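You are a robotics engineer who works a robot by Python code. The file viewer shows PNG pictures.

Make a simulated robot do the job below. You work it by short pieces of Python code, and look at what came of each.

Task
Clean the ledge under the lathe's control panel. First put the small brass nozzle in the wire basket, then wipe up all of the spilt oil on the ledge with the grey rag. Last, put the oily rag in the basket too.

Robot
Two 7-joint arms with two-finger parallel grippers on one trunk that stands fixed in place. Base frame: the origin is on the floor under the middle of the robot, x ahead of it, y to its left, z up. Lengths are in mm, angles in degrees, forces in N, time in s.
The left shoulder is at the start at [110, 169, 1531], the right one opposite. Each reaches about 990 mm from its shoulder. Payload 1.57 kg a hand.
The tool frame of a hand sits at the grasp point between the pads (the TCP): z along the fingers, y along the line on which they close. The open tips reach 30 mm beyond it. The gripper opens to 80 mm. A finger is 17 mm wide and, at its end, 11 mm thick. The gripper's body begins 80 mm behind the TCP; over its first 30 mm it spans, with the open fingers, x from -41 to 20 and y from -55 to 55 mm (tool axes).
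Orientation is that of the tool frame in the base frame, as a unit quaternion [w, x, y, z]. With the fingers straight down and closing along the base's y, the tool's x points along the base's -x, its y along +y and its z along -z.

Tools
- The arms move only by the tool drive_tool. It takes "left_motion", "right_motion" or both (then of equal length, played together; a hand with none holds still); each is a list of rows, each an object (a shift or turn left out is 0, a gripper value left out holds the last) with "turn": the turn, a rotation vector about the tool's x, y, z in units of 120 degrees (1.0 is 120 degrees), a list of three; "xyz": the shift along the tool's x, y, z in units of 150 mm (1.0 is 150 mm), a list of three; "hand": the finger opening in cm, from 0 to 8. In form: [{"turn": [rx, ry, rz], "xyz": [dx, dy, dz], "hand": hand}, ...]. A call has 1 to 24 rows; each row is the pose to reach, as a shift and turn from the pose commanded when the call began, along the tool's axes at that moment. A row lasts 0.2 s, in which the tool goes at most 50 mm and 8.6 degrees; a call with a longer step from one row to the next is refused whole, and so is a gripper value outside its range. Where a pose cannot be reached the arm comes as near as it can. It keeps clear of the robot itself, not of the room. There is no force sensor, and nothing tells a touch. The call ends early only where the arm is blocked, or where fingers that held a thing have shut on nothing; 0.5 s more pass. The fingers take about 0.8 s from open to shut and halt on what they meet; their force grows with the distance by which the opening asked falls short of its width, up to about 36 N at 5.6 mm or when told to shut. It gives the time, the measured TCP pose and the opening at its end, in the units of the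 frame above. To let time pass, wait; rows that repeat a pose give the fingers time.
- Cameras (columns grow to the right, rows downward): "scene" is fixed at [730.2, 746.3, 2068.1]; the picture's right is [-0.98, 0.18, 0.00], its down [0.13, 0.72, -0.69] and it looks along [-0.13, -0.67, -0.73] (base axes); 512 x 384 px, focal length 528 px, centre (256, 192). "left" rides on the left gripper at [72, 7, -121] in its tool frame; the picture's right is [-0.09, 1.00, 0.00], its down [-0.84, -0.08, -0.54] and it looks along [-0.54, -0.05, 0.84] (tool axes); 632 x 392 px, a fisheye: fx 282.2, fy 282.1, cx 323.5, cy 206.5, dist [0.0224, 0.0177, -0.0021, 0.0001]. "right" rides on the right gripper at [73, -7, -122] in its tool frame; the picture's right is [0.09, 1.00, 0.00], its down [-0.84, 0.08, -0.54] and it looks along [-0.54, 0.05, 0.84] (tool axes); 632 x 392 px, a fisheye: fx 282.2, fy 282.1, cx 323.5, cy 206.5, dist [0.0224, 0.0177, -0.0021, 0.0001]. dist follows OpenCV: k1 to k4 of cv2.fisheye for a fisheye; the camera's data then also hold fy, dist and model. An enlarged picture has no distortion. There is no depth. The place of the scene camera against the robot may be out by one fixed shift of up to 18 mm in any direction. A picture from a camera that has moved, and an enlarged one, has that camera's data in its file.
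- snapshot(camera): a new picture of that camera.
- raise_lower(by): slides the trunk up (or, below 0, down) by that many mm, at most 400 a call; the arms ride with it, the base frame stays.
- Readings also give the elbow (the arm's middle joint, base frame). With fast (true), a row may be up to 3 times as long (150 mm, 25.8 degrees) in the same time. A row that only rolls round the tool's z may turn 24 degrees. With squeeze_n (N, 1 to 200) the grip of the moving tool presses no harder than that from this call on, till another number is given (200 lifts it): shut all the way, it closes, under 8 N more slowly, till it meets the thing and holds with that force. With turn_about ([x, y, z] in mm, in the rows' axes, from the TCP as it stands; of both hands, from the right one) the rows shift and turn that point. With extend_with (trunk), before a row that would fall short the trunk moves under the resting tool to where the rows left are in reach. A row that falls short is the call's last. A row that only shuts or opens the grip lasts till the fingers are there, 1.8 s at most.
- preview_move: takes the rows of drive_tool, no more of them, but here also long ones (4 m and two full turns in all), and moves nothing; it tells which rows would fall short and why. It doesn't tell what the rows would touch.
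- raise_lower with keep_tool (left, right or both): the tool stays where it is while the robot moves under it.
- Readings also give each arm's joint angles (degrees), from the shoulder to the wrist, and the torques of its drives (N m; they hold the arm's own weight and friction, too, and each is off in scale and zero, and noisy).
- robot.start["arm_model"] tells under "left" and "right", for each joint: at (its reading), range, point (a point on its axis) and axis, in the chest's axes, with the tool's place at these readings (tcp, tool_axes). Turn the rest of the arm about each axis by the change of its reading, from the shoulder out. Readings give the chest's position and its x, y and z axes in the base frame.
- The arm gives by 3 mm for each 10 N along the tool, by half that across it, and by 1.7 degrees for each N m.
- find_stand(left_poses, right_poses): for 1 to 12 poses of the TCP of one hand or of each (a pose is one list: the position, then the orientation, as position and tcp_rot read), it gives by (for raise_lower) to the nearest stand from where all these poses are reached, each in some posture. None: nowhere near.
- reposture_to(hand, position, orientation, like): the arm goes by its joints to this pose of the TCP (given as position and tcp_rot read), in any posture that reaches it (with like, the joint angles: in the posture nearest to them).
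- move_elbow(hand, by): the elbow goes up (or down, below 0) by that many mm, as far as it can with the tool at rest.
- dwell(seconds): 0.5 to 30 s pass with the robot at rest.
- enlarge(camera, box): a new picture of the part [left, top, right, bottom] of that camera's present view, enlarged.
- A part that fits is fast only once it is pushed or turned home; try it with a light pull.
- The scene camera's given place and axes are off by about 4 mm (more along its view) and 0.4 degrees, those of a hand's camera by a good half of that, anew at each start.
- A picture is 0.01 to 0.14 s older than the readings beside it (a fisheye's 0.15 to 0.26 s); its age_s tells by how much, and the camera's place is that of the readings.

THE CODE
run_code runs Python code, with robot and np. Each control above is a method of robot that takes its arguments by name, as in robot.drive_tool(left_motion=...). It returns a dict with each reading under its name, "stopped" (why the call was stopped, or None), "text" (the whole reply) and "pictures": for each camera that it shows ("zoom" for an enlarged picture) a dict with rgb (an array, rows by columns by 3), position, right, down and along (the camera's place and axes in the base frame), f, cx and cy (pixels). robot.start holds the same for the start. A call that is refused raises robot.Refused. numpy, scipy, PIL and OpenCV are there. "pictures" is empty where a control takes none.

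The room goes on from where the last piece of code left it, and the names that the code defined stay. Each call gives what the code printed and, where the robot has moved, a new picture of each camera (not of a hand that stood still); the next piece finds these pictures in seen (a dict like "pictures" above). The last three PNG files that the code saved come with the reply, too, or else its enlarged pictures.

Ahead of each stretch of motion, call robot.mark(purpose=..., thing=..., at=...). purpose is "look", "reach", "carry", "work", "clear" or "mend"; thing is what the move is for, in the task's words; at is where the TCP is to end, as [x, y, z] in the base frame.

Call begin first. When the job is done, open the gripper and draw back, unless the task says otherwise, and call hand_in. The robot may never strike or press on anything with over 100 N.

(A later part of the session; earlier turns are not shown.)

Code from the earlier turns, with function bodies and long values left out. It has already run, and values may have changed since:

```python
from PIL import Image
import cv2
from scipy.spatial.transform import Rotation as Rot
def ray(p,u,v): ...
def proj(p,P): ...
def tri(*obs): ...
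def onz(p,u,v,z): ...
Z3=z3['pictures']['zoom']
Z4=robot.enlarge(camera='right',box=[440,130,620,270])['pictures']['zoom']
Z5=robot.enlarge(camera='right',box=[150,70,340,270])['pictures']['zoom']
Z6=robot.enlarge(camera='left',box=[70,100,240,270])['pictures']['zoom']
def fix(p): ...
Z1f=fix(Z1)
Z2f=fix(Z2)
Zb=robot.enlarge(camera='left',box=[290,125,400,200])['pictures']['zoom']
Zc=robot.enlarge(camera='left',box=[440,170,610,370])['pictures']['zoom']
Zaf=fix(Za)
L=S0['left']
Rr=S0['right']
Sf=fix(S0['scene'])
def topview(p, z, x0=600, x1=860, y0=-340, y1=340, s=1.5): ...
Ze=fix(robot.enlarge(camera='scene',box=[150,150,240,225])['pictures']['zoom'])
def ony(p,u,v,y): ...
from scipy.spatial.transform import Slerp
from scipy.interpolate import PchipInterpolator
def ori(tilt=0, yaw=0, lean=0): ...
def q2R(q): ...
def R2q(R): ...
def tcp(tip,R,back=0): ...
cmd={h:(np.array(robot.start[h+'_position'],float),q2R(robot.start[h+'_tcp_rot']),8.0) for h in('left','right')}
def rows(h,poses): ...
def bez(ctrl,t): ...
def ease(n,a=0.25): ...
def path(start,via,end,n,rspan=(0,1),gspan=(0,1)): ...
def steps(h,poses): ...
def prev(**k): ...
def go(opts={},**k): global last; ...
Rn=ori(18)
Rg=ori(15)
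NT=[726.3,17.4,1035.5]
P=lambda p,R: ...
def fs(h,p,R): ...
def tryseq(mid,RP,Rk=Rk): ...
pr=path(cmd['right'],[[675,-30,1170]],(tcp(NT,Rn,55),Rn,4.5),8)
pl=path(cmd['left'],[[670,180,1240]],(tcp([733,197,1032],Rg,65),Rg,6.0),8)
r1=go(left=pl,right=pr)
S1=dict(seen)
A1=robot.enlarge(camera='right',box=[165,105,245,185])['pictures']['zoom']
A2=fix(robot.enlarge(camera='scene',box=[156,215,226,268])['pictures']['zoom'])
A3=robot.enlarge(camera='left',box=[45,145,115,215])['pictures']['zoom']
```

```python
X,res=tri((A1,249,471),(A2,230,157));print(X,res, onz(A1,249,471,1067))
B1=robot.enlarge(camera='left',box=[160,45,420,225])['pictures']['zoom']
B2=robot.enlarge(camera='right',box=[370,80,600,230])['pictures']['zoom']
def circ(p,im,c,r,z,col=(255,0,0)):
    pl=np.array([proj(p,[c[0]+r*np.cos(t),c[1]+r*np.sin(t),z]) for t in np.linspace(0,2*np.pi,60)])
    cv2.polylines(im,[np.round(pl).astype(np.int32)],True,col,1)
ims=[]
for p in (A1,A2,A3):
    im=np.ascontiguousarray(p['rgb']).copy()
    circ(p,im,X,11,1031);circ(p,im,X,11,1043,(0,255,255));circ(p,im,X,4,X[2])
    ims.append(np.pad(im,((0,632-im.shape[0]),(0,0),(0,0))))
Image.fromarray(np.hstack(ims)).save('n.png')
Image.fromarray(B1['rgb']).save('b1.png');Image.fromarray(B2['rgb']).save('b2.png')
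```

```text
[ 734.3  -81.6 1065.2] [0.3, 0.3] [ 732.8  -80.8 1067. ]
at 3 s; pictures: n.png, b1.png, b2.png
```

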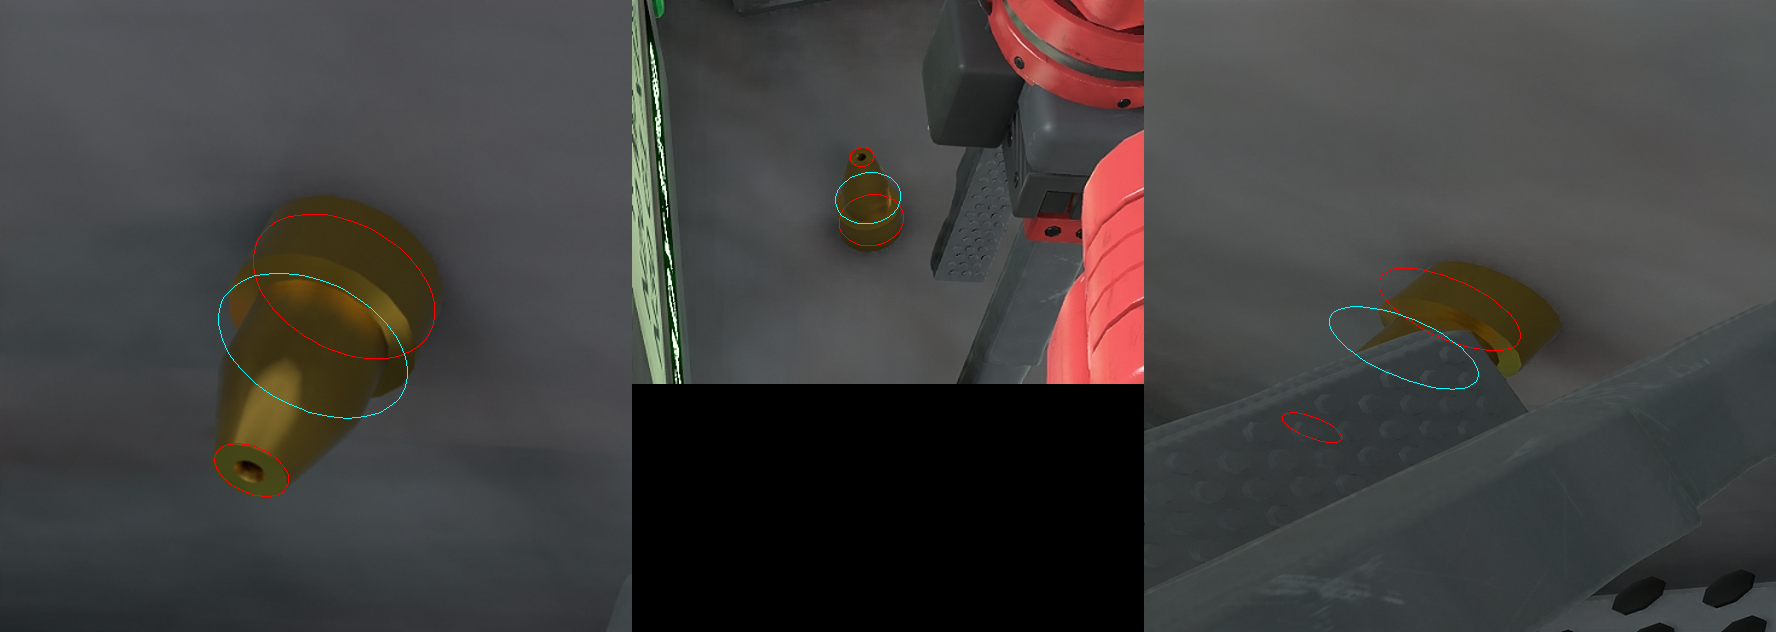

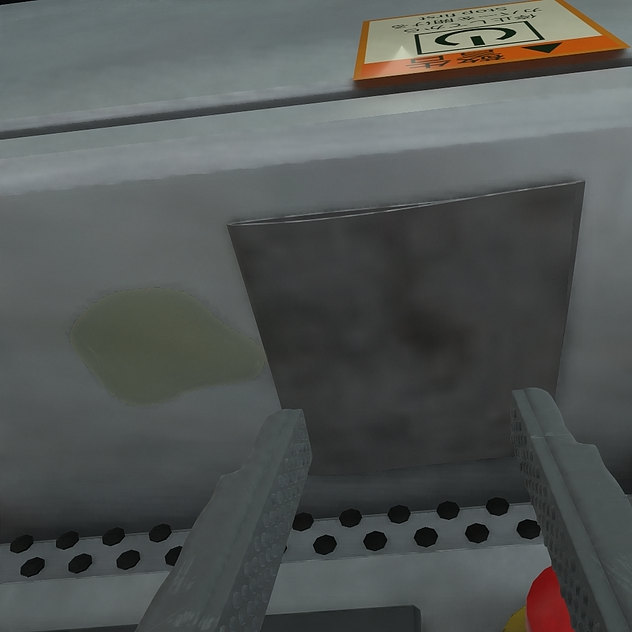

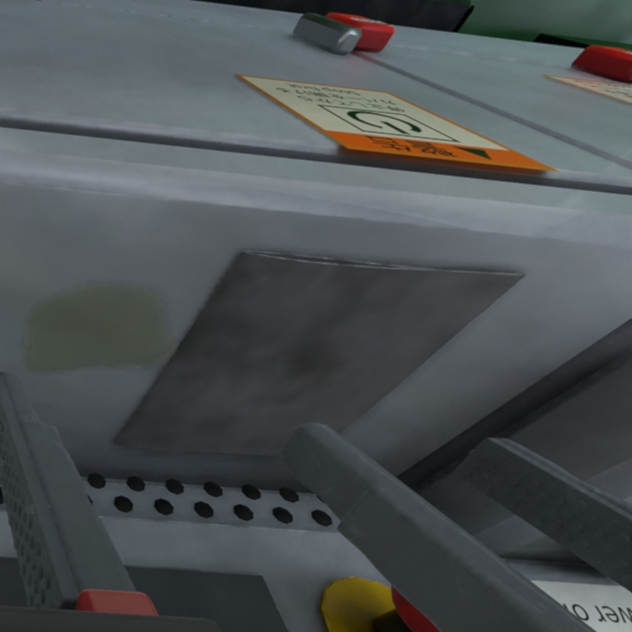

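```python
c={'nr':[(Z3,282,239),(Z4,308,252),(B1,228,224),(B2,243,251)],'nl':[(Z3,486,219),(Z4,500,266),(B1,584.5,180.5),(B2,525,274)]}
import itertools
for k,o in c.items():
    print(k,tri(*o))
    for i,j in itertools.combinations(range(4),2): print('  ',i,j,tri(o[i],o[j]))
# oil height by matching of top views
def chroma(p,z):
    t=topview(p,z,685,757,52,112,4).astype(np.float32)
    return cv2.GaussianBlur(t[...,1]-t[...,2],(0,0),2)[10:-25,45:]
for nm,(a,b) in {'B1B2':(B1,B2),'B1Z3':(B1,Z3),'B1Z4':(B1,Z4),'B2Z4':(B2,Z4)}.items():
    zs=np.arange(1022,1036,0.5);s=[np.corrcoef(chroma(a,z).ravel(),chroma(b,z).ravel())[0,1] for z in zs]
    print(nm,zs[np.argmax(s)],max(s))
print('shoulder',tri((A1,322,326),(A3,306,340)),tri((A1,322,326),(A3,306,340),(A2,235.5,205)))
C1=robot.enlarge(camera='left',box=[230,50,330,110])['pictures']['zoom']
C2=robot.enlarge(camera='right',box=[0,30,140,220])['pictures']['zoom']
```

```text
nr (array([ 676.8,  142.4, 1028.6]), [2.0, 1.0, 1.4, 1.3])
   0 1 (array([ 675.6,  139.2, 1032.7]), [0.2, 0.2])
   0 2 (array([ 679.1,  141.8, 1023.6]), [0.5, 0.5])
   0 3 (array([ 674.9,  139.7, 1032.2]), [1.1, 1.1])
   1 2 (array([ 677.2,  143.6, 1029.1]), [0.4, 0.4])
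   1 3 (array([ 675.8,  142.2, 1029.5]), [0.8, 0.8])
   2 3 (array([ 677. ,  143.3, 1027.7]), [1.1, 1.1])
nl (array([ 674.4,  259.1, 1030.8]), [1.6, 0.4, 0.9, 1.6])
   0 1 (array([ 674.2,  256.6, 1033. ]), [0.6, 0.6])
   0 2 (array([ 677.3,  261.5, 1024.7]), [0.0, 0.0])
   0 3 (array([ 673.8,  257.5, 1031.7]), [1.5, 1.5])
   1 2 (array([ 674.6,  259.7, 1031. ]), [0.4, 0.4])
   1 3 (array([ 674.9,  264.8, 1027. ]), [0.7, 0.7])
   2 3 (array([ 674.1,  260. , 1030.1]), [1.1, 1.1])
B1B2 1024.5 0.9710381490435499
B1Z3 1023.5 0.9759166040265032
B1Z4 1028.0 0.9373375327035541
B2Z4 1029.0 0.965967671873348
shoulder (array([ 739.3,  -85.1, 1033.4]), [0.5, 0.5]) (array([ 736.3,  -82.5, 1036.6]), [0.6, 2.1, 1.6])
at 3 s; pictures: 092_zoom.png, 093_zoom.png
```

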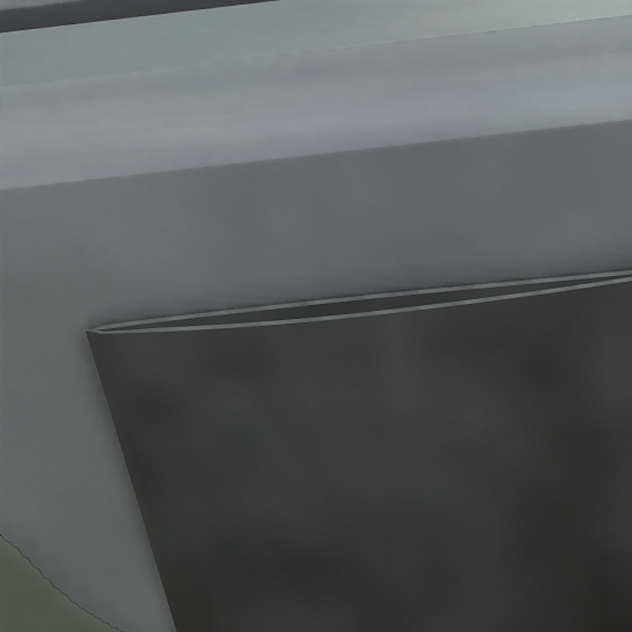

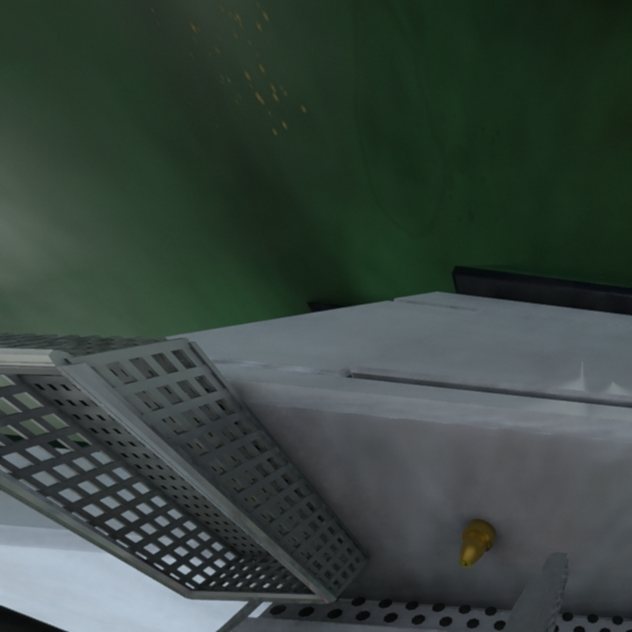

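```python
from scipy.optimize import least_squares
views={}
def reg(view,cam,*ps):
    for p in ps: p['view']=view;p['cam']=cam
    views[view]=cam
reg('L0','L',Z3,Zb,Zc,Z6,L);reg('R0','R',Z4,Z5,Rr);reg('L1','L',B1,A3,C1,S1['left']);reg('R1','R',B2,A1,C2,S1['right'])
reg('S','S',Z1f,Z2f,Zaf,A2,Ze,Sf)
F={
'rag nr':[(Z3,281.5,239),(Z4,308,252),(C1,87,330),(B2,243,251),(Z1f,292,226)],
'rag nl':[(Z3,486,218.5),(Z4,500,266),(B1,584.5,180.5),(B2,525,274),(Z1f,314,350)],
'lab1':[(Z3,292,144),(Z4,218,147),(B1,362,19),(B2,235,74)],
'lab2':[(Z3,342,172),(Z4,343,197),(B1,354,81),(B2,344,148)],
'lab3':[(Z3,494,158),(Z4,482,204),(B1,630,48),(B2,556,170)],
'noz0':[(Zb,153.5,380),(Z4,97,342),(Zaf,201,149.5)],
'noz1':[(A1,249,471),(A2,230,157)],
'noz1 shoulder':[(A1,322,326),(A3,306,340),(A2,235.5,205)],
'hw':[(Zc,308,226),(Z1f,217,221)],
'bk far-left top':[(Z5,504,521),(Z6,488,419),(Z2f,153,237),(C2,328,598)],
'bk far-left bot':[(Ze,131,343),(C2,369,559)],
'bk near-left bot':[(Ze,393,294),(C2,193,340),(Z6,424,166),(Z5,513,133)],
'handle far base':[(Z5,368,520),(Z6,403,430)],
}
def corr(p,par):
    e=par[p['cam']]+par.get(p.get('view'),np.zeros(6))*(p['cam']!='S')
    M=np.array([p['right'],p['down'],p['along']]).T
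    M2=M@Rot.from_rotvec(e[3:],degrees=True).as_matrix()
    q=dict(p);q['position']=np.array(p['position'])+M@e[:3];q['right'],q['down'],q['along']=M2.T
    return q
def BA(F):
    keys=['L','R','S']+[v for v in views if v!='S']
    sig={k:np.array([.5]*3+[.08]*3) for k in keys};sig['L']=sig['R']=np.array([1.6,1.6,2.5]+[.2]*3);sig['S']=np.array([8]*3+[.35]*3)
    x0=np.r_[np.zeros(6*len(keys)),np.concatenate([tri(*o)[0] for o in F.values()])]
    def un(x): return {k:x[6*i:6*i+6] for i,k in enumerate(keys)},x[6*len(keys):].reshape(-1,3)
    def res(x):
        par,X=un(x);r=[par[k]/sig[k] for k in keys]
        for (k,o),Xi in zip(F.items(),X):
            for p,u,v in o:
                s=np.hypot(0.8,p['f']/np.linalg.norm(Xi-p['position'])*(1.2 if k.startswith(('bk','handle')) else 0.3))
                r.append((proj(corr(p,par),Xi)-[u,v])/s)
        return np.concatenate(r)
    s=least_squares(res,x0,loss='soft_l1',f_scale=2);par,X=un(s.x)
    sd=np.sqrt(np.diag(np.linalg.inv(s.jac.T@s.jac)))[6*len(keys):].reshape(-1,3)
    for k in keys: print(k,par[k].round(2))
    for k,Xi,d in zip(F,X,sd): print(k,Xi.round(1),d.round(1))
    print('cost',s.cost*2,len(s.fun)-len(s.x))
    return par
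par=BA(F)
```

```text
L [-0.85 -0.98 -1.48 -0.09  0.03 -0.01]
R [ 0.59  0.2   3.25  0.13  0.07 -0.07]
S [-0.86 -1.13 -4.26 -0.09  0.05 -0.15]
L0 [ 0.27 -0.1  -0.01  0.02  0.06  0.01]
R0 [-0.15 -0.11 -0.2   0.02  0.   -0.03]
L1 [-0.37  0.   -0.05 -0.03 -0.06 -0.01]
R1 [0.21 0.13 0.32 0.   0.01 0.02]
rag nr [ 676.4  141.6 1028.6] [1.6 1.4 1.7]
rag nl [ 674.5  259.3 1029. ] [1.7 1.6 1.9]
lab1 [648.4 186.  874.4] [1.9 1.6 2.7]
lab2 [650.3 187.1 985.4] [1.7 1.5 1.9]
lab3 [649.7 281.2 985.2] [1.8 1.7 2.2]
noz0 [ 725.7   17.5 1064.8] [1.6 1.4 1.7]
noz1 [ 734.4  -78.9 1065.8] [1.7 1.6 1.8]
noz1 shoulder [ 735.   -79.5 1038.9] [1.7 1.6 1.8]
hw [ 736.7  253.  1247.7] [1.7 1.7 1.6]
bk far-left top [ 773. -187. 1075.] [1.9 1.8 2.2]
bk far-left bot [ 771.8 -181.7 1029.9] [2.2 2.7 2.9]
bk near-left bot [ 636.6 -192.9 1026.1] [1.7 1.8 2.3]
handle far base [ 776.3 -240.2 1077. ] [2.7 2.3 3.4]
cost 59.84597809694368 49
at 3 s; pictures: none, as the robot has not moved
```

```python
NT=[735.7,-79.4,1031.5]
robot.mark(purpose='reach',thing='small brass nozzle',at=[float(a) for a in tcp(NT,Rn)])
pr=path(cmd['right'],[[706,-65,1122]],(tcp(NT,Rn,48),Rn,4.5),5)
r2=go(right=pr)
D1=robot.enlarge(camera='right',box=[255,105,395,205])['pictures']['zoom']
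D2=fix(robot.enlarge(camera='scene',box=[156,205,236,265])['pictures']['zoom'])
```

```text
stopped: None t 4.9
right pos [710.5, -80.1, 1107.3] err [-1.1 -0.7  1.6] roterr [ 0.02 -0.06 -0.11] gap 45.9 
  q [25.9, 18.1, -30.2, 14.6, -39.3, -34.9, 6.1] 
  tq [1.17, 16.05, -4.45, 3.9, -0.26, 0.09, 0.15]
at 5 s; pictures: scene, right, 095_zoom.png, 096_zoom.png
```

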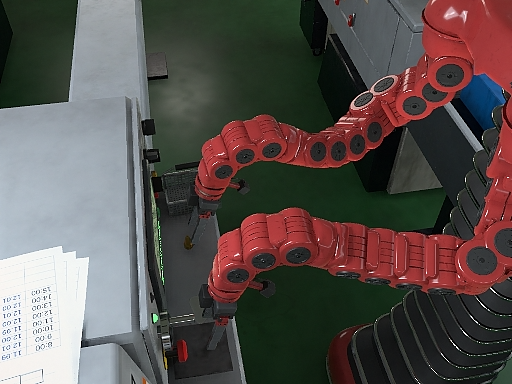

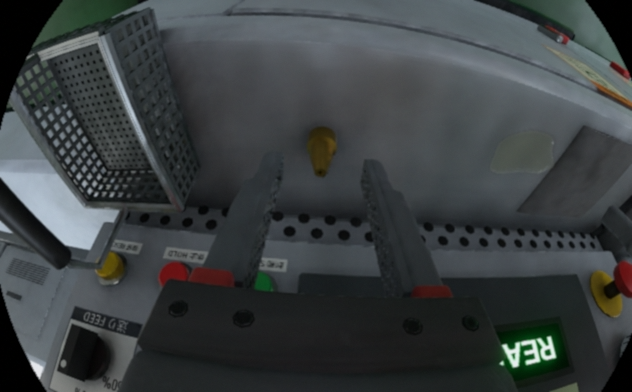

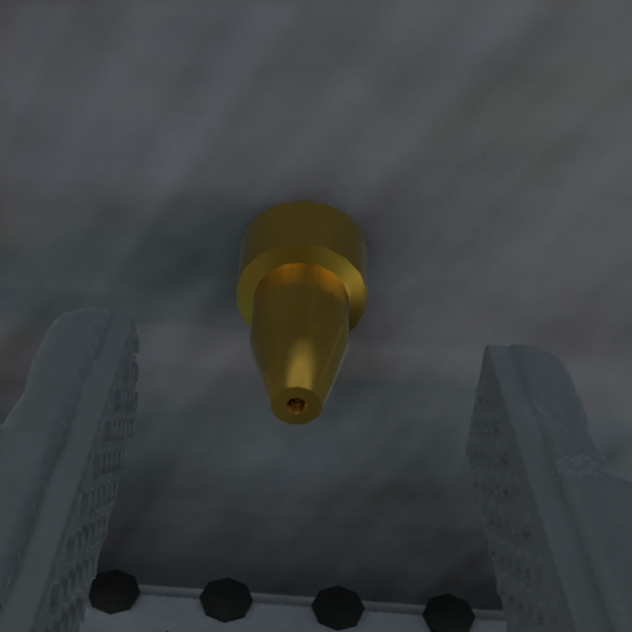

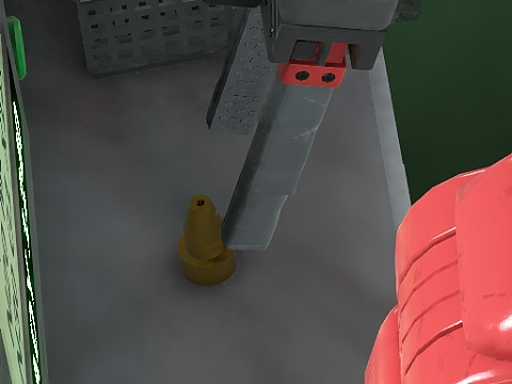

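```python
R2=seen['right']
D3=robot.enlarge(camera='right',box=[50,130,210,290])['pictures']['zoom']
reg('R2','R',D1,R2,D3);reg('S','S',D2)
F['noz1'].append((D1,296,405.5));F['noz1 shoulder'].append((D1,302,297))
par=BA(F)
# fingertip check
Rm=q2R(r2['right_tcp_rot']);pm=np.array(r2['right_position'])
for s in(-1,1):
    for x in (7,-7):
        Pt=pm+Rm.apply([x,s*22.95,30]);print(s,x,proj(corr(D1,par),Pt).round(0),proj(D1,Pt).round(0),proj(corr(D2,par),Pt).round(0))
Image.fromarray(cv2.resize(R2['rgb'][0:290,0:230],None,fx=4,fy=4,interpolation=cv2.INTER_CUBIC)).save('bk.png')
Image.fromarray(D3['rgb']).save('d3.png')
```

```text
L [-0.93 -0.93 -1.61 -0.09  0.02 -0.01]
R [ 0.65  0.11  3.02  0.12  0.04 -0.07]
S [-0.95 -1.   -5.61 -0.06  0.05 -0.17]
L0 [ 0.25 -0.09 -0.05  0.02  0.06  0.01]
R0 [-0.25 -0.09 -0.19  0.02 -0.01 -0.03]
L1 [-0.35  0.   -0.01 -0.04 -0.05 -0.01]
R1 [-0.01  0.15  0.31 -0.   -0.01  0.02]
R2 [ 0.34 -0.05 -0.01  0.01  0.03  0.  ]
rag nr [ 676.5  141.5 1028.5] [1.6 1.4 1.7]
rag nl [ 674.5  259.2 1028.8] [1.7 1.6 1.8]
lab1 [648.4 185.9 874.1] [1.9 1.6 2.6]
lab2 [650.3 186.9 985.3] [1.7 1.5 1.9]
lab3 [649.8 281.2 985. ] [1.7 1.7 2.2]
noz0 [ 725.8   17.3 1064.8] [1.6 1.4 1.6]
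noz1 [ 734.8  -79.8 1065.2] [1.7 1.4 1.6]
noz1 shoulder [ 735.1  -80.  1038.8] [1.6 1.5 1.7]
hw [ 736.9  253.1 1247.7] [1.7 1.7 1.5]
bk far-left top [ 773.  -187.4 1075.1] [1.9 1.8 2.1]
bk far-left bot [ 772.1 -182.6 1029.5] [2.2 2.6 2.8]
bk near-left bot [ 636.4 -193.1 1026.4] [1.7 1.8 2.2]
handle far base [ 776.2 -240.4 1077.1] [2.7 2.3 3.3]
cost 62.38857086172005 53
-1 7 [132. 333.] [144. 335.] [249. 129.]
-1 -7 [131. 428.] [142. 428.] [213. 127.]
1 7 [476. 363.] [482. 363.] [261. 222.]
1 -7 [460. 455.] [465. 454.] [224. 220.]
at 5 s; pictures: bk.png, d3.png
```

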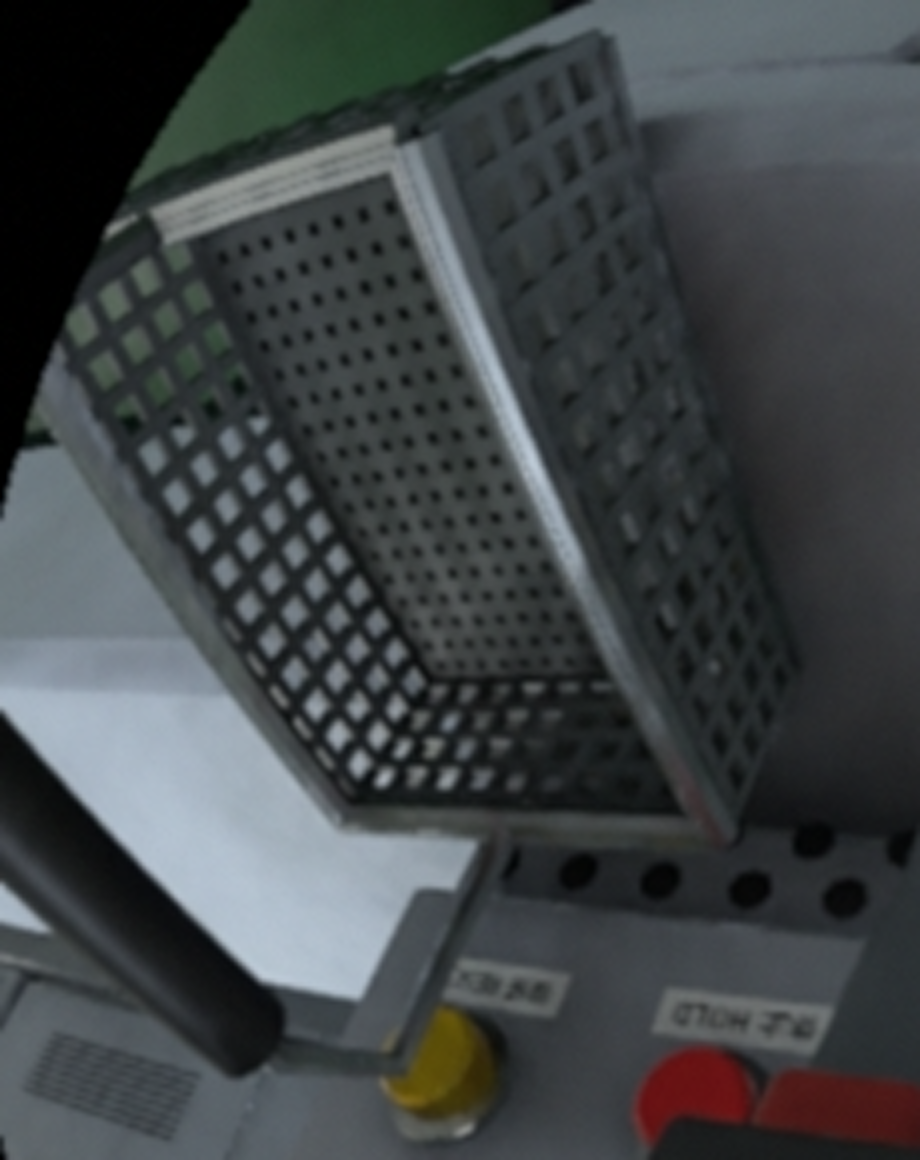

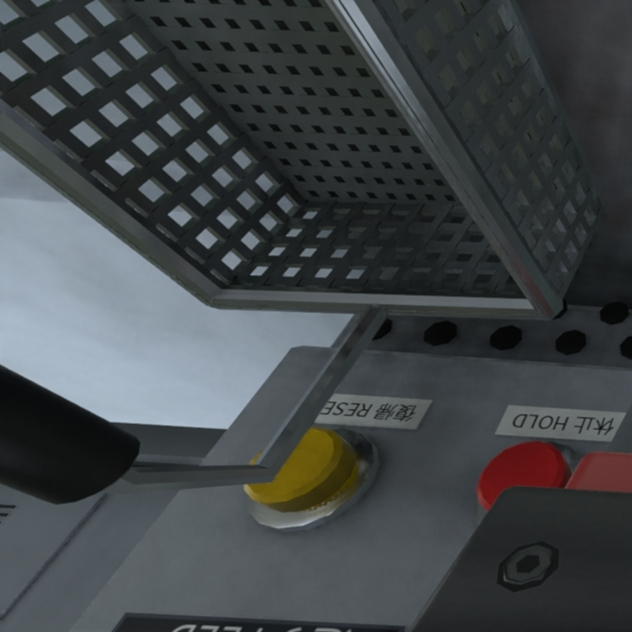

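```python
def trc(*o): return tri(*[(corr(p,par),u,v) for p,u,v in o])
print('grip far end',trc((D3,98,467),(Ze,155.5,90.5)))
print('knee',trc((D3,266,472),(Ze,93,123.5)))
print('rim far-left',trc((D3,548,308),(Z5,502,519),(Z6,486,417)))
print('rim near-left',trc((R2,404/4,140/4),(Z5,498,153),(Z6,366,188)))
print('rim far-right',onz(corr(D3,par),212,302,1076))
print('floor far-right',onz(corr(D3,par),305,204,1030))
NT=[736.2,-79.7,1031.0]
robot.mark(purpose='reach',thing='small brass nozzle',at=[float(a) for a in tcp(NT,Rn)])
pr=path(cmd['right'],[],(tcp(NT,Rn),Rn,4.0),4)
pr+=[(tcp(NT,Rn),Rn,0)]
r3=go({'squeeze_n':18},right=pr)
E1=robot.enlarge(camera='right',box=[255,115,395,225])['pictures']['zoom']
E2=fix(robot.enlarge(camera='scene',box=[156,205,236,265])['pictures']['zoom'])
```

```text
grip far end (array([ 742.7, -240.5, 1146.3]), [0.4, 0.4])
knee (array([ 775.2, -237.4, 1132.4]), [0.2, 0.2])
rim far-left (array([ 773. , -187.5, 1074.6]), [0.7, 0.7, 0.9])
rim near-left (array([ 634.7, -194.4, 1076.5]), [2.6, 2.0, 0.6])
rim far-right [ 781.1 -293.  1076. ]
floor far-right [ 780.8 -292.  1030. ]
stopped: None t 7.9
right pos [725.3, -80.5, 1061.8] err [-1.6 -0.8  2.3] roterr [-0.1   0.05 -0.13] gap 20.6 
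  q [25.3, 18.7, -26.8, 11.9, -32.7, -31.7, 10.1] 
  tq [0.45, 14.4, -4.37, 2.28, -0.09, -0.51, 0.11]
at 8 s; pictures: scene, right, 100_zoom.png, 101_zoom.png
```

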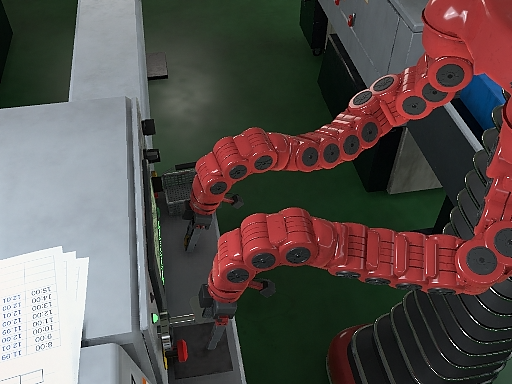

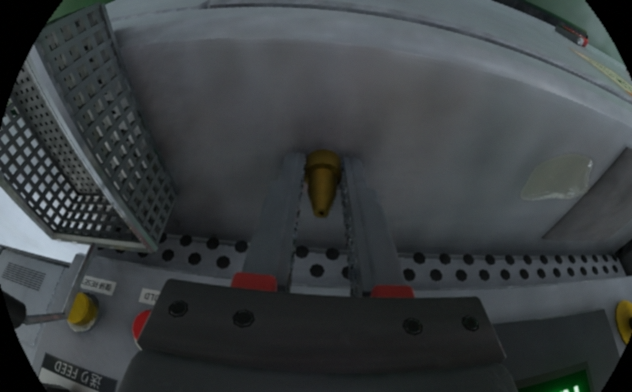

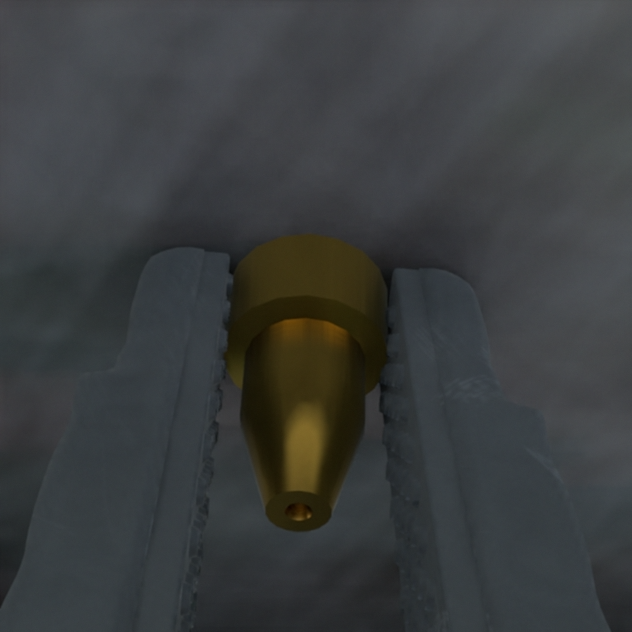

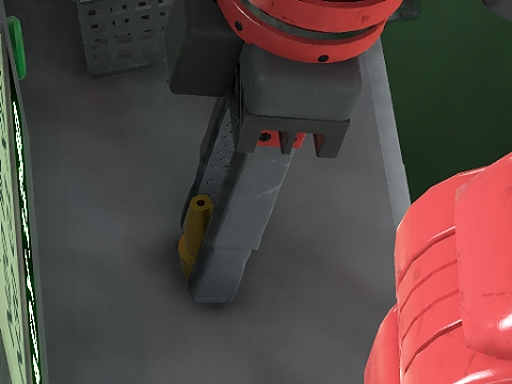

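```python
from scipy.interpolate import CubicSpline
def tipof(pose): return pose[0]+pose[1].apply([0,0,30])
def tpath(start,tips,Rend,g,n,rspan=(0,1),gspan=(0,1),a=0.25):
    W=np.array([tipof(start)]+[list(t) for t in tips],float)
    u=np.r_[0,np.cumsum(np.linalg.norm(np.diff(W,axis=0),axis=1))]
    C=PchipInterpolator(u,W)(np.linspace(0,u[-1],800))
    s=np.r_[0,np.cumsum(np.linalg.norm(np.diff(C,axis=0),axis=1))];s/=s[-1]
    sl=Slerp([0,1],Rot.concatenate([start[1],Rend]));out=[]
    for i,e in enumerate(ease(n,a)):
        t=(i+1)/n
        R=sl(np.clip((t-rspan[0])/(rspan[1]-rspan[0]),0,1));gg=np.clip((t-gspan[0])/(gspan[1]-gspan[0]),0,1)
        out.append((tcp([np.interp(e,s,C[:,j]) for j in range(3)],R),R,start[2]+(g-start[2])*gg))
    return out
Rb=ori(18,93)
pr=tpath(cmd['right'],[[718,-88,1085],[700,-165,1162],[700,-243,1180],[700,-282,1158],[700,-274,1098]],Rb,0,15,rspan=(0.07,0.85),a=0.22)
for p in pr: print(tipof(p).round(0))
prev(right=pr+[(tcp([700,-258,1034],Rb),Rb,0)])
```

```text
[ 735.  -80. 1035.]
[ 730.  -81. 1049.]
[ 722.  -84. 1070.]
[ 714.  -93. 1098.]
[ 708. -111. 1122.]
[ 703. -133. 1143.]
[ 700. -159. 1159.]
[ 700. -188. 1170.]
[ 700. -218. 1177.]
[ 700. -248. 1180.]
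[ 700. -276. 1167.]
[ 700. -282. 1139.]
[ 700. -279. 1116.]
[ 700. -275. 1102.]
[ 700. -274. 1098.]
right (np.float64(66.0), np.float64(7.9))
right hand would fall short: row 13, 14, 15, 16 (row 13: the arm can't take that pose from this posture; short by 9.0 mm and 2.0 degrees; the last pose is in reach with the trunk moved by -50.0 mm; with extend_with the robot looks for a place from which the rows are in reach)
at 8 s; pictures: scene
```

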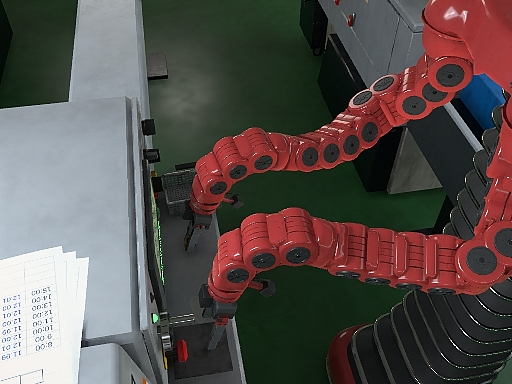

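```python
def mk(R,x=700):
    return tpath(cmd['right'],[[718,-88,1085],[x,-165,1162],[x,-243,1180],[x,-282,1158],[x,-274,1098]],R,0,15,rspan=(0.07,0.85),a=0.22)
for t,y,f,x in [(18,93,5,700),(18,93,8,700),(16,85,4,695),(16,80,3,695),(18,75,0,695),(15,93,5,690)]:
    R=Rot.from_euler('y',-f,degrees=True)*ori(t,y)
    print(t,y,f,x);prev(right=mk(R,x)+[(tcp([x,-258,1034],R),R,0)])
```

```text
18 93 5 700
right (np.float64(66.0), np.float64(8.0))
every row is in reach
18 93 8 700
right (np.float64(66.0), np.float64(8.0))
every row is in reach
16 85 4 695
right (np.float64(66.0), np.float64(7.3))
every row is in reach
16 80 3 695
right (np.float64(66.0), np.float64(6.8))
every row is in reach
18 75 0 695
right (np.float64(66.0), np.float64(6.4))
every row is in reach
15 93 5 690
right (np.float64(66.0), np.float64(8.0))
right hand would fall short: row 7 (row 7: joint 3, 6 at its end (1 is at the shoulder); short by 11.0 mm and 3.0 degrees; another posture of the arm reaches the last pose; with extend_with the robot looks for a place from which the rows are in reach)
at 8 s; pictures: scene
```

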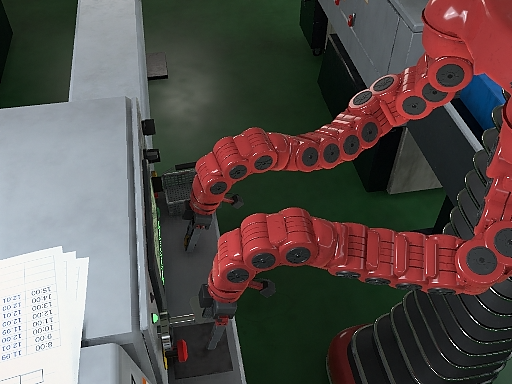

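```python
Rb=Rot.from_euler('y',-3.5,degrees=True)*ori(17,85)
pr=mk(Rb,700)
t=robot.preview_move(right_motion=rows('right',pr+[(tcp([700,-258,1034],Rb),Rb,0)]))['text'];print(t)
if 'every row' in t:
    robot.mark(purpose='carry',thing='small brass nozzle',at=[float(a) for a in tcp([700,-258,1035],Rb)])
    r4=go(right=pr)
    G1=robot.enlarge(camera='right',box=[170,60,480,300])['pictures']['zoom']
    G2=fix(robot.enlarge(camera='scene',box=[140,120,260,220])['pictures']['zoom'])
```

```text
every row is in reach
stopped: None t 11.7
right pos [696.5, -282.6, 1126.6] err [-1.   0.1  0. ] roterr [ 0.11 -0.01 -0.03] gap 20.6 
  q [48.7, 30.5, -19.6, 1.7, 18.8, -31.8, -92.9] 
  tq [1.35, 19.9, 0.71, 5.82, 0.3, -0.04, 0.15]
at 12 s; pictures: scene, right, 114_zoom.png, 115_zoom.png
```

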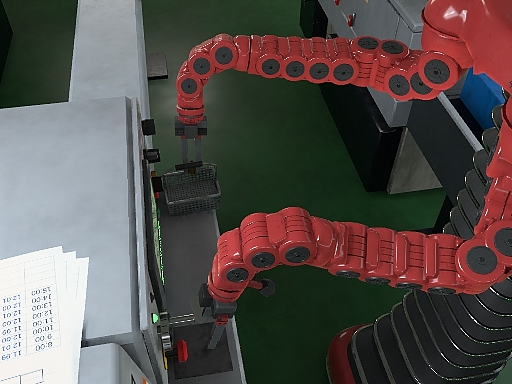

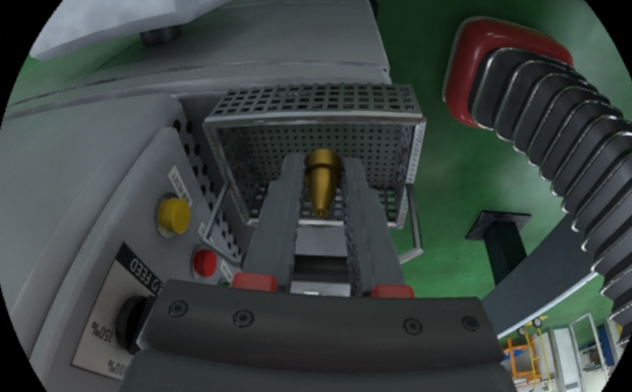

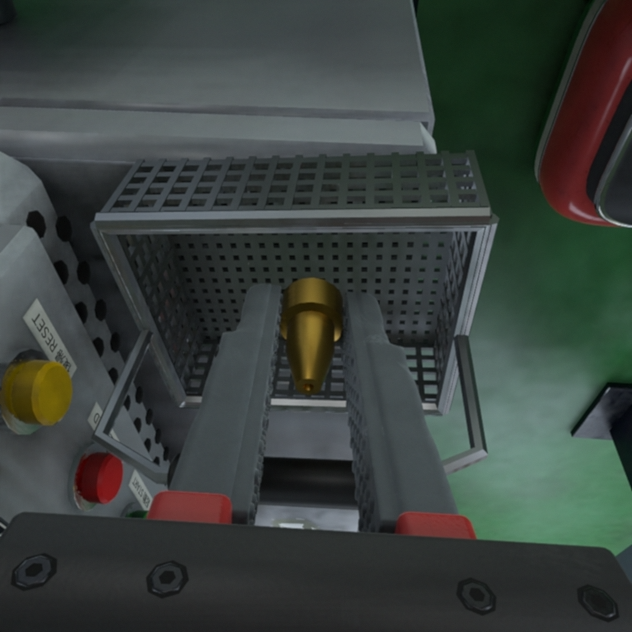

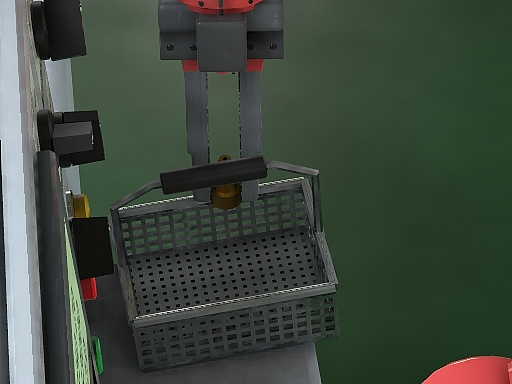

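```python
reg('R4','R',G1);reg('S','S',G2)
print('rim far-right',trc((G1,97,222),(D3,212,302)))
print('rim near-right',trc((G1,493,218),(G2,304,180),(Z5,127,150)))
print('rim far-left',trc((G1,183,404),(D3,548,308),(G2,133,322)))
print('rim near-left',trc((G1,443,410),(R2,101,35),(G2,336,286)))
print('knee far',trc((G1,99,436),(D3,266,472),(G2,114,210)),'near',trc((G1,482,452),(G2,316,171)))
g=corr(G1,par)
print('inner rim',onz(g,310,232,1075),onz(g,310,398,1075))
print('bottom edge right', ony(g,139,160,-294.5),ony(g,472,151,-303))
print('handle',onz(g,305,481,1146))
o,d=ray(g,305,458);print(ony(g,305,458,-243),ony(g,305,504,-243))
```

```text
rim far-right (array([ 779.4, -292.2, 1076. ]), [1.0, 1.0])
rim near-right (array([ 642.9, -302.4, 1075.7]), [1.2, 2.2, 1.4])
rim far-left (array([ 771.3, -185.4, 1076.1]), [1.7, 0.3, 1.9])
rim near-left (array([ 636.4, -195.3, 1075.6]), [1.0, 1.1, 0.5])
knee far (array([ 775.8, -237.7, 1131.2]), [0.5, 0.8, 0.5]) near (array([ 639.4, -249.2, 1132.2]), [0.4, 0.4])
inner rim [ 702.  -292.6 1075. ] [ 702.1 -196.9 1075. ]
bottom edge right [ 776.9 -294.5 1032.3] [ 643.  -303.  1030.5]
handle [ 697.2 -244.9 1146. ]
[ 698.2 -243.  1136.3] [ 696.6 -243.  1153.2]
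at 12 s; pictures: none, as the robot has not moved
```

```python
PT=[703,-260,1035.5]
robot.mark(purpose='carry',thing='small brass nozzle',at=[float(a) for a in tcp(PT,Rb)])
pr=tpath(cmd['right'],[[701.5,-267,1067],PT],Rb,0,5,a=0.35)
r5=go(right=pr)
H1=robot.enlarge(camera='right',box=[235,95,415,235])['pictures']['zoom']
H2=fix(robot.enlarge(camera='scene',box=[150,140,240,220])['pictures']['zoom'])
```

```text
stopped: None t 13.0
right pos [698.2, -269.8, 1066.3] err [-2.3 -1.1  2.2] roterr [ 0.37  0.22 -0.07] gap 20.6 
  q [44.1, 28.8, -17.4, 0.5, 15.8, -29.1, -95.2] 
  tq [0.29, 14.45, -1.85, -0.16, 0.14, -0.18, 0.09]
at 13 s; pictures: scene, right, 118_zoom.png, 119_zoom.png
```

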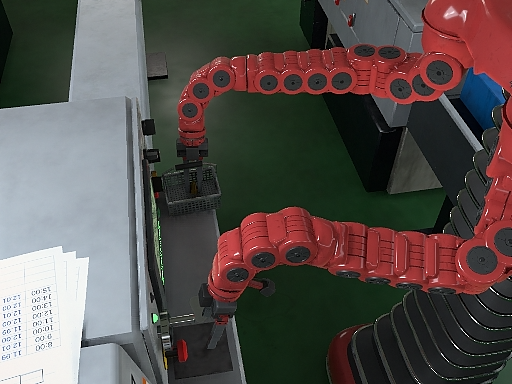

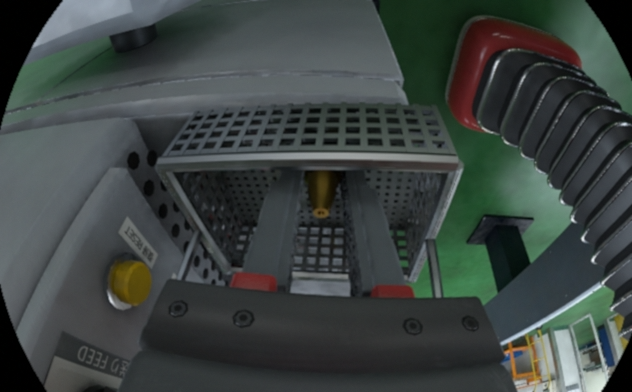

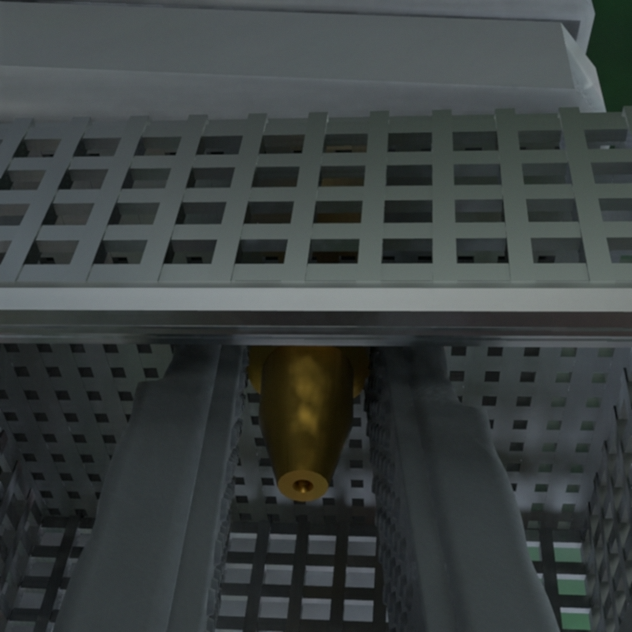

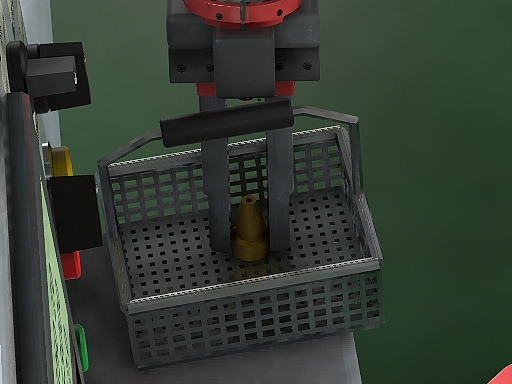

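```python
st=(cmd['right'][0],Rb,4.0)
pr=[st]+tpath(st,[[700,-269,1075],[694,-292,1125],[660,-400,1165]],Rb,4.0,8,a=0.3)
t=robot.preview_move(right_motion=rows('right',pr))['text'];print(t,steps('right',pr))
if 'every row' in t:
    robot.mark(purpose='clear',thing='small brass nozzle',at=[float(a) for a in pr[-1][0]])
    r6=go(right=pr)
    I2=fix(robot.enlarge(camera='scene',box=[150,140,240,220])['pictures']['zoom'])
    I1=robot.snapshot(camera='left')['pictures']['left'];I1['cam']='L'
    Image.fromarray(topview(corr(I1,par),1030,630,830,-60,320,2.5)).save('top.png')
    Image.fromarray(I2['rgb']).save('i2.png')
```

```text
every row is in reach (np.float64(39.1), np.float64(0.0))
stopped: None t 16.3
right pos [655.9, -408.0, 1194.0] err [-1.6  0.7  0.4] roterr [-0.13  0.1  -0.19] gap 39.8 
  q [50.8, 33.3, -12.3, 1.4, 22.4, -35.5, -105.9] 
  tq [1.21, 20.92, 1.58, 4.26, 0.35, -0.17, 0.16]
at 16 s; pictures: scene, right, top.png, i2.png
```

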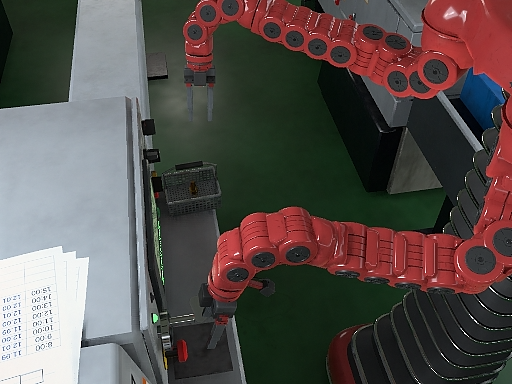

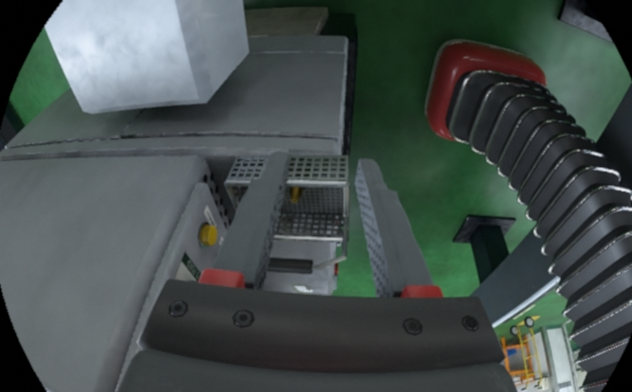

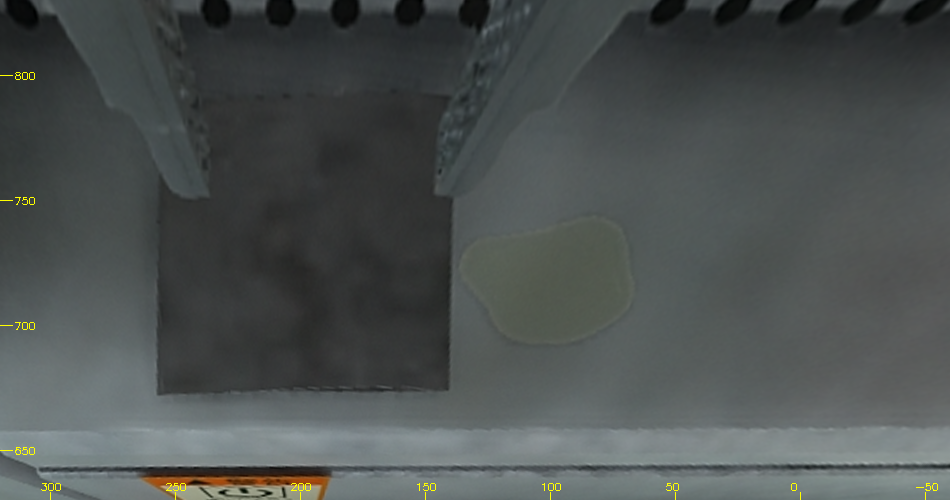

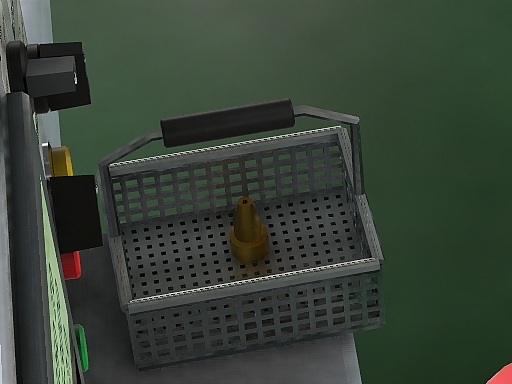

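```python
def onx(p,u,v,x):
    o,d=ray(p,u,v); return (o+d*(x-o[0])/d[0]).round(1)
print('nozzle base bottom',onx(corr(D1,par),306,201,724),'shoulder',onx(corr(D1,par),304,247,724))
GT=[733.5,198,1028.5]
pl=tpath(cmd['left'],[[727,198,1060],GT],Rg,6.0,5,a=0.4)
t=robot.preview_move(left_motion=rows('left',pl+[(tcp([720,40,1028],Rg),Rg,0),(tcp([742,40,1028],Rg),Rg,0),(tcp([742,160,1028],Rg),Rg,0)]))['text'];print(t,steps('left',pl))
if 'every row' in t:
    robot.mark(purpose='reach',thing='grey rag',at=[float(a) for a in pl[-1][0]])
    r7=go(left=pl)
    J1=robot.enlarge(camera='left',box=[190,50,470,240])['pictures']['zoom']
    J2=fix(robot.enlarge(camera='scene',box=[160,300,260,384])['pictures']['zoom'])
```

```text
nozzle base bottom [ 724.   -80.5 1027.7] shoulder [ 724.   -80.4 1040.2]
every row is in reach (np.float64(22.9), np.float64(0.0))
stopped: None t 18.2
left pos [722.2, 196.1, 1064.0] err [-3.5 -1.9  6.5] roterr [ 0.23 -0.29  0.03] gap 59.7 
  q [42.7, 20.2, -28.8, 9.6, -26.8, -31.4, 1.9] 
  tq [-1.53, -5.23, -1.32, -9.79, 0.25, -2.54, 0.05]
at 18 s; pictures: scene, left, 128_zoom.png, 129_zoom.png
```

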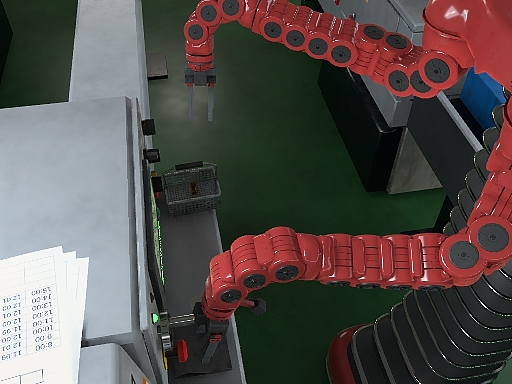

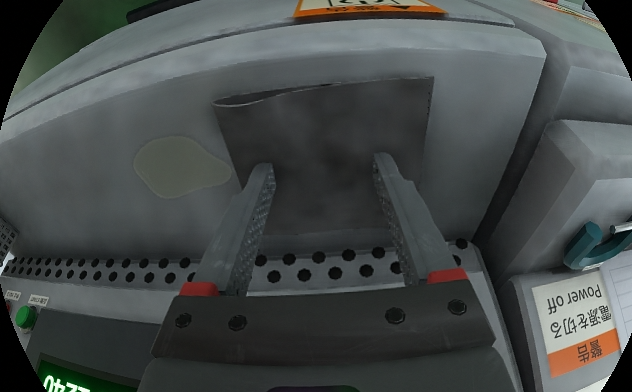

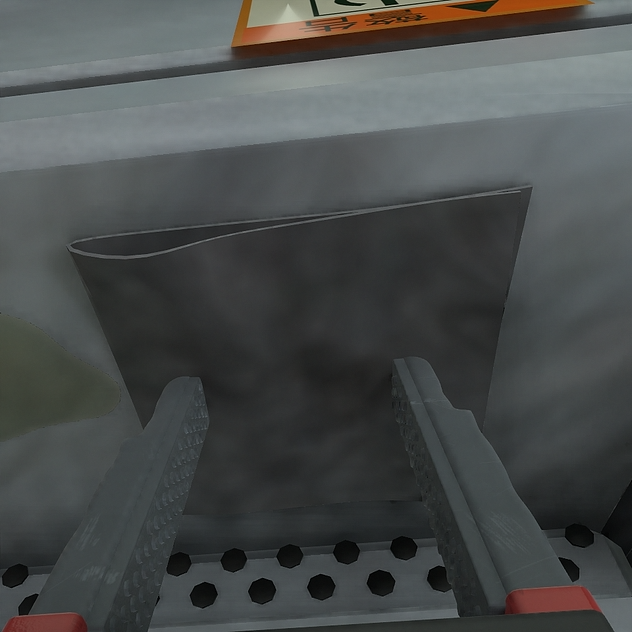

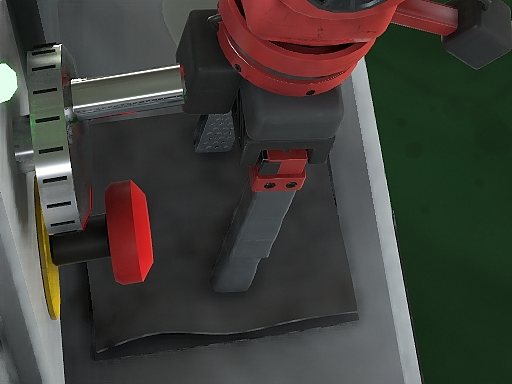

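```python
robot.mark(purpose='reach',thing='grey rag',at=[float(a) for a in cmd['left'][0]])
r8=go(left=[(cmd['left'][0],Rg,0)])
K1=robot.enlarge(camera='left',box=[190,50,470,260])['pictures']['zoom']
K2=fix(robot.enlarge(camera='scene',box=[160,300,260,384])['pictures']['zoom'])
```

```text
stopped: None t 23.4
left pos [724.9, 197.0, 1062.9] err [-0.8 -1.   5.4] roterr [-0.03 -0.06  0.23] gap 4.1 
  q [42.5, 20.3, -28.6, 9.6, -26.4, -31.4, 2.2] 
  tq [-1.33, -5.44, -1.44, -12.12, 0.25, -4.24, 0.04]
at 23 s; pictures: scene, left, 132_zoom.png, 133_zoom.png
```

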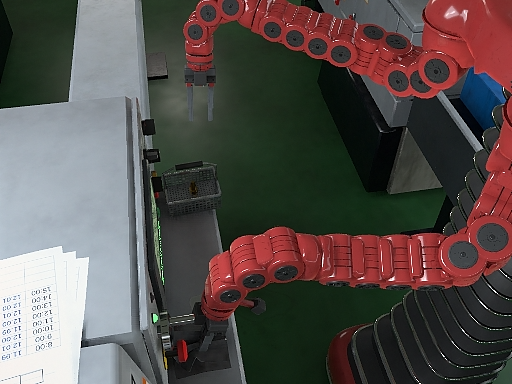

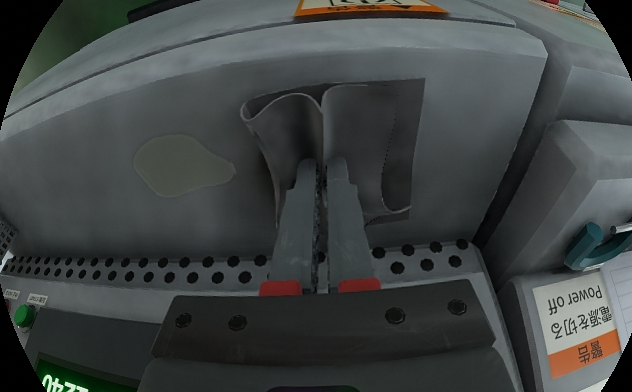

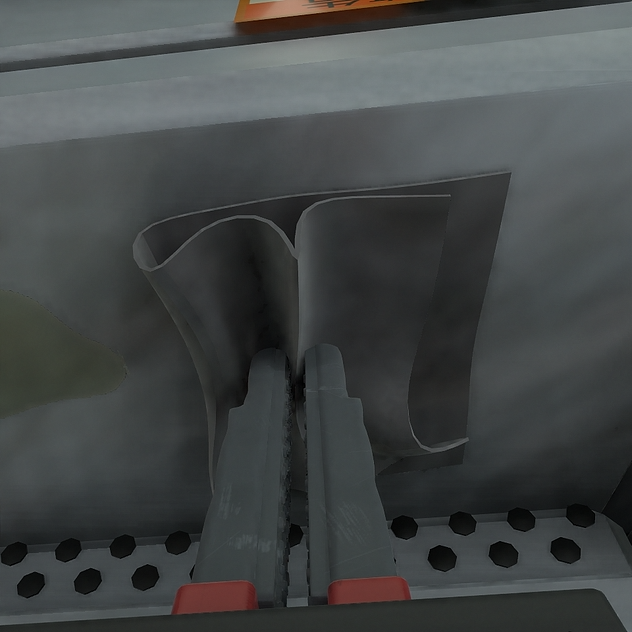

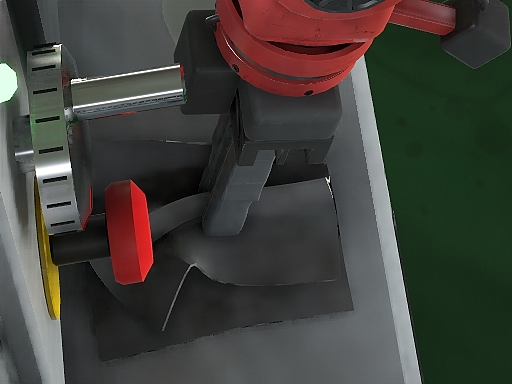

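```python
pl=tpath(cmd['left'],[[727,170,1029.5],[722,140,1030]],Rg,0,4,a=0.3)
robot.mark(purpose='work',thing='spilt oil, wiped with the grey rag',at=[float(a) for a in tcp([720,35,1030],Rg)])
r9=go(left=pl)
K1=robot.enlarge(camera='left',box=[190,50,490,260])['pictures']['zoom']
K2=fix(robot.enlarge(camera='scene',box=[150,280,270,384])['pictures']['zoom'])
```

```text
stopped: None t 24.8
left pos [713.1, 139.2, 1063.6] err [-1.1 -0.8  4.6] roterr [ 0.14 -0.4  -0.21] gap 3.7 
  q [35.6, 18.1, -29.8, 11.9, -34.5, -32.8, 3.3] 
  tq [-2.12, 1.8, -5.39, -5.98, 0.36, -2.27, 0.01]
at 25 s; pictures: scene, left, 136_zoom.png, 137_zoom.png
```

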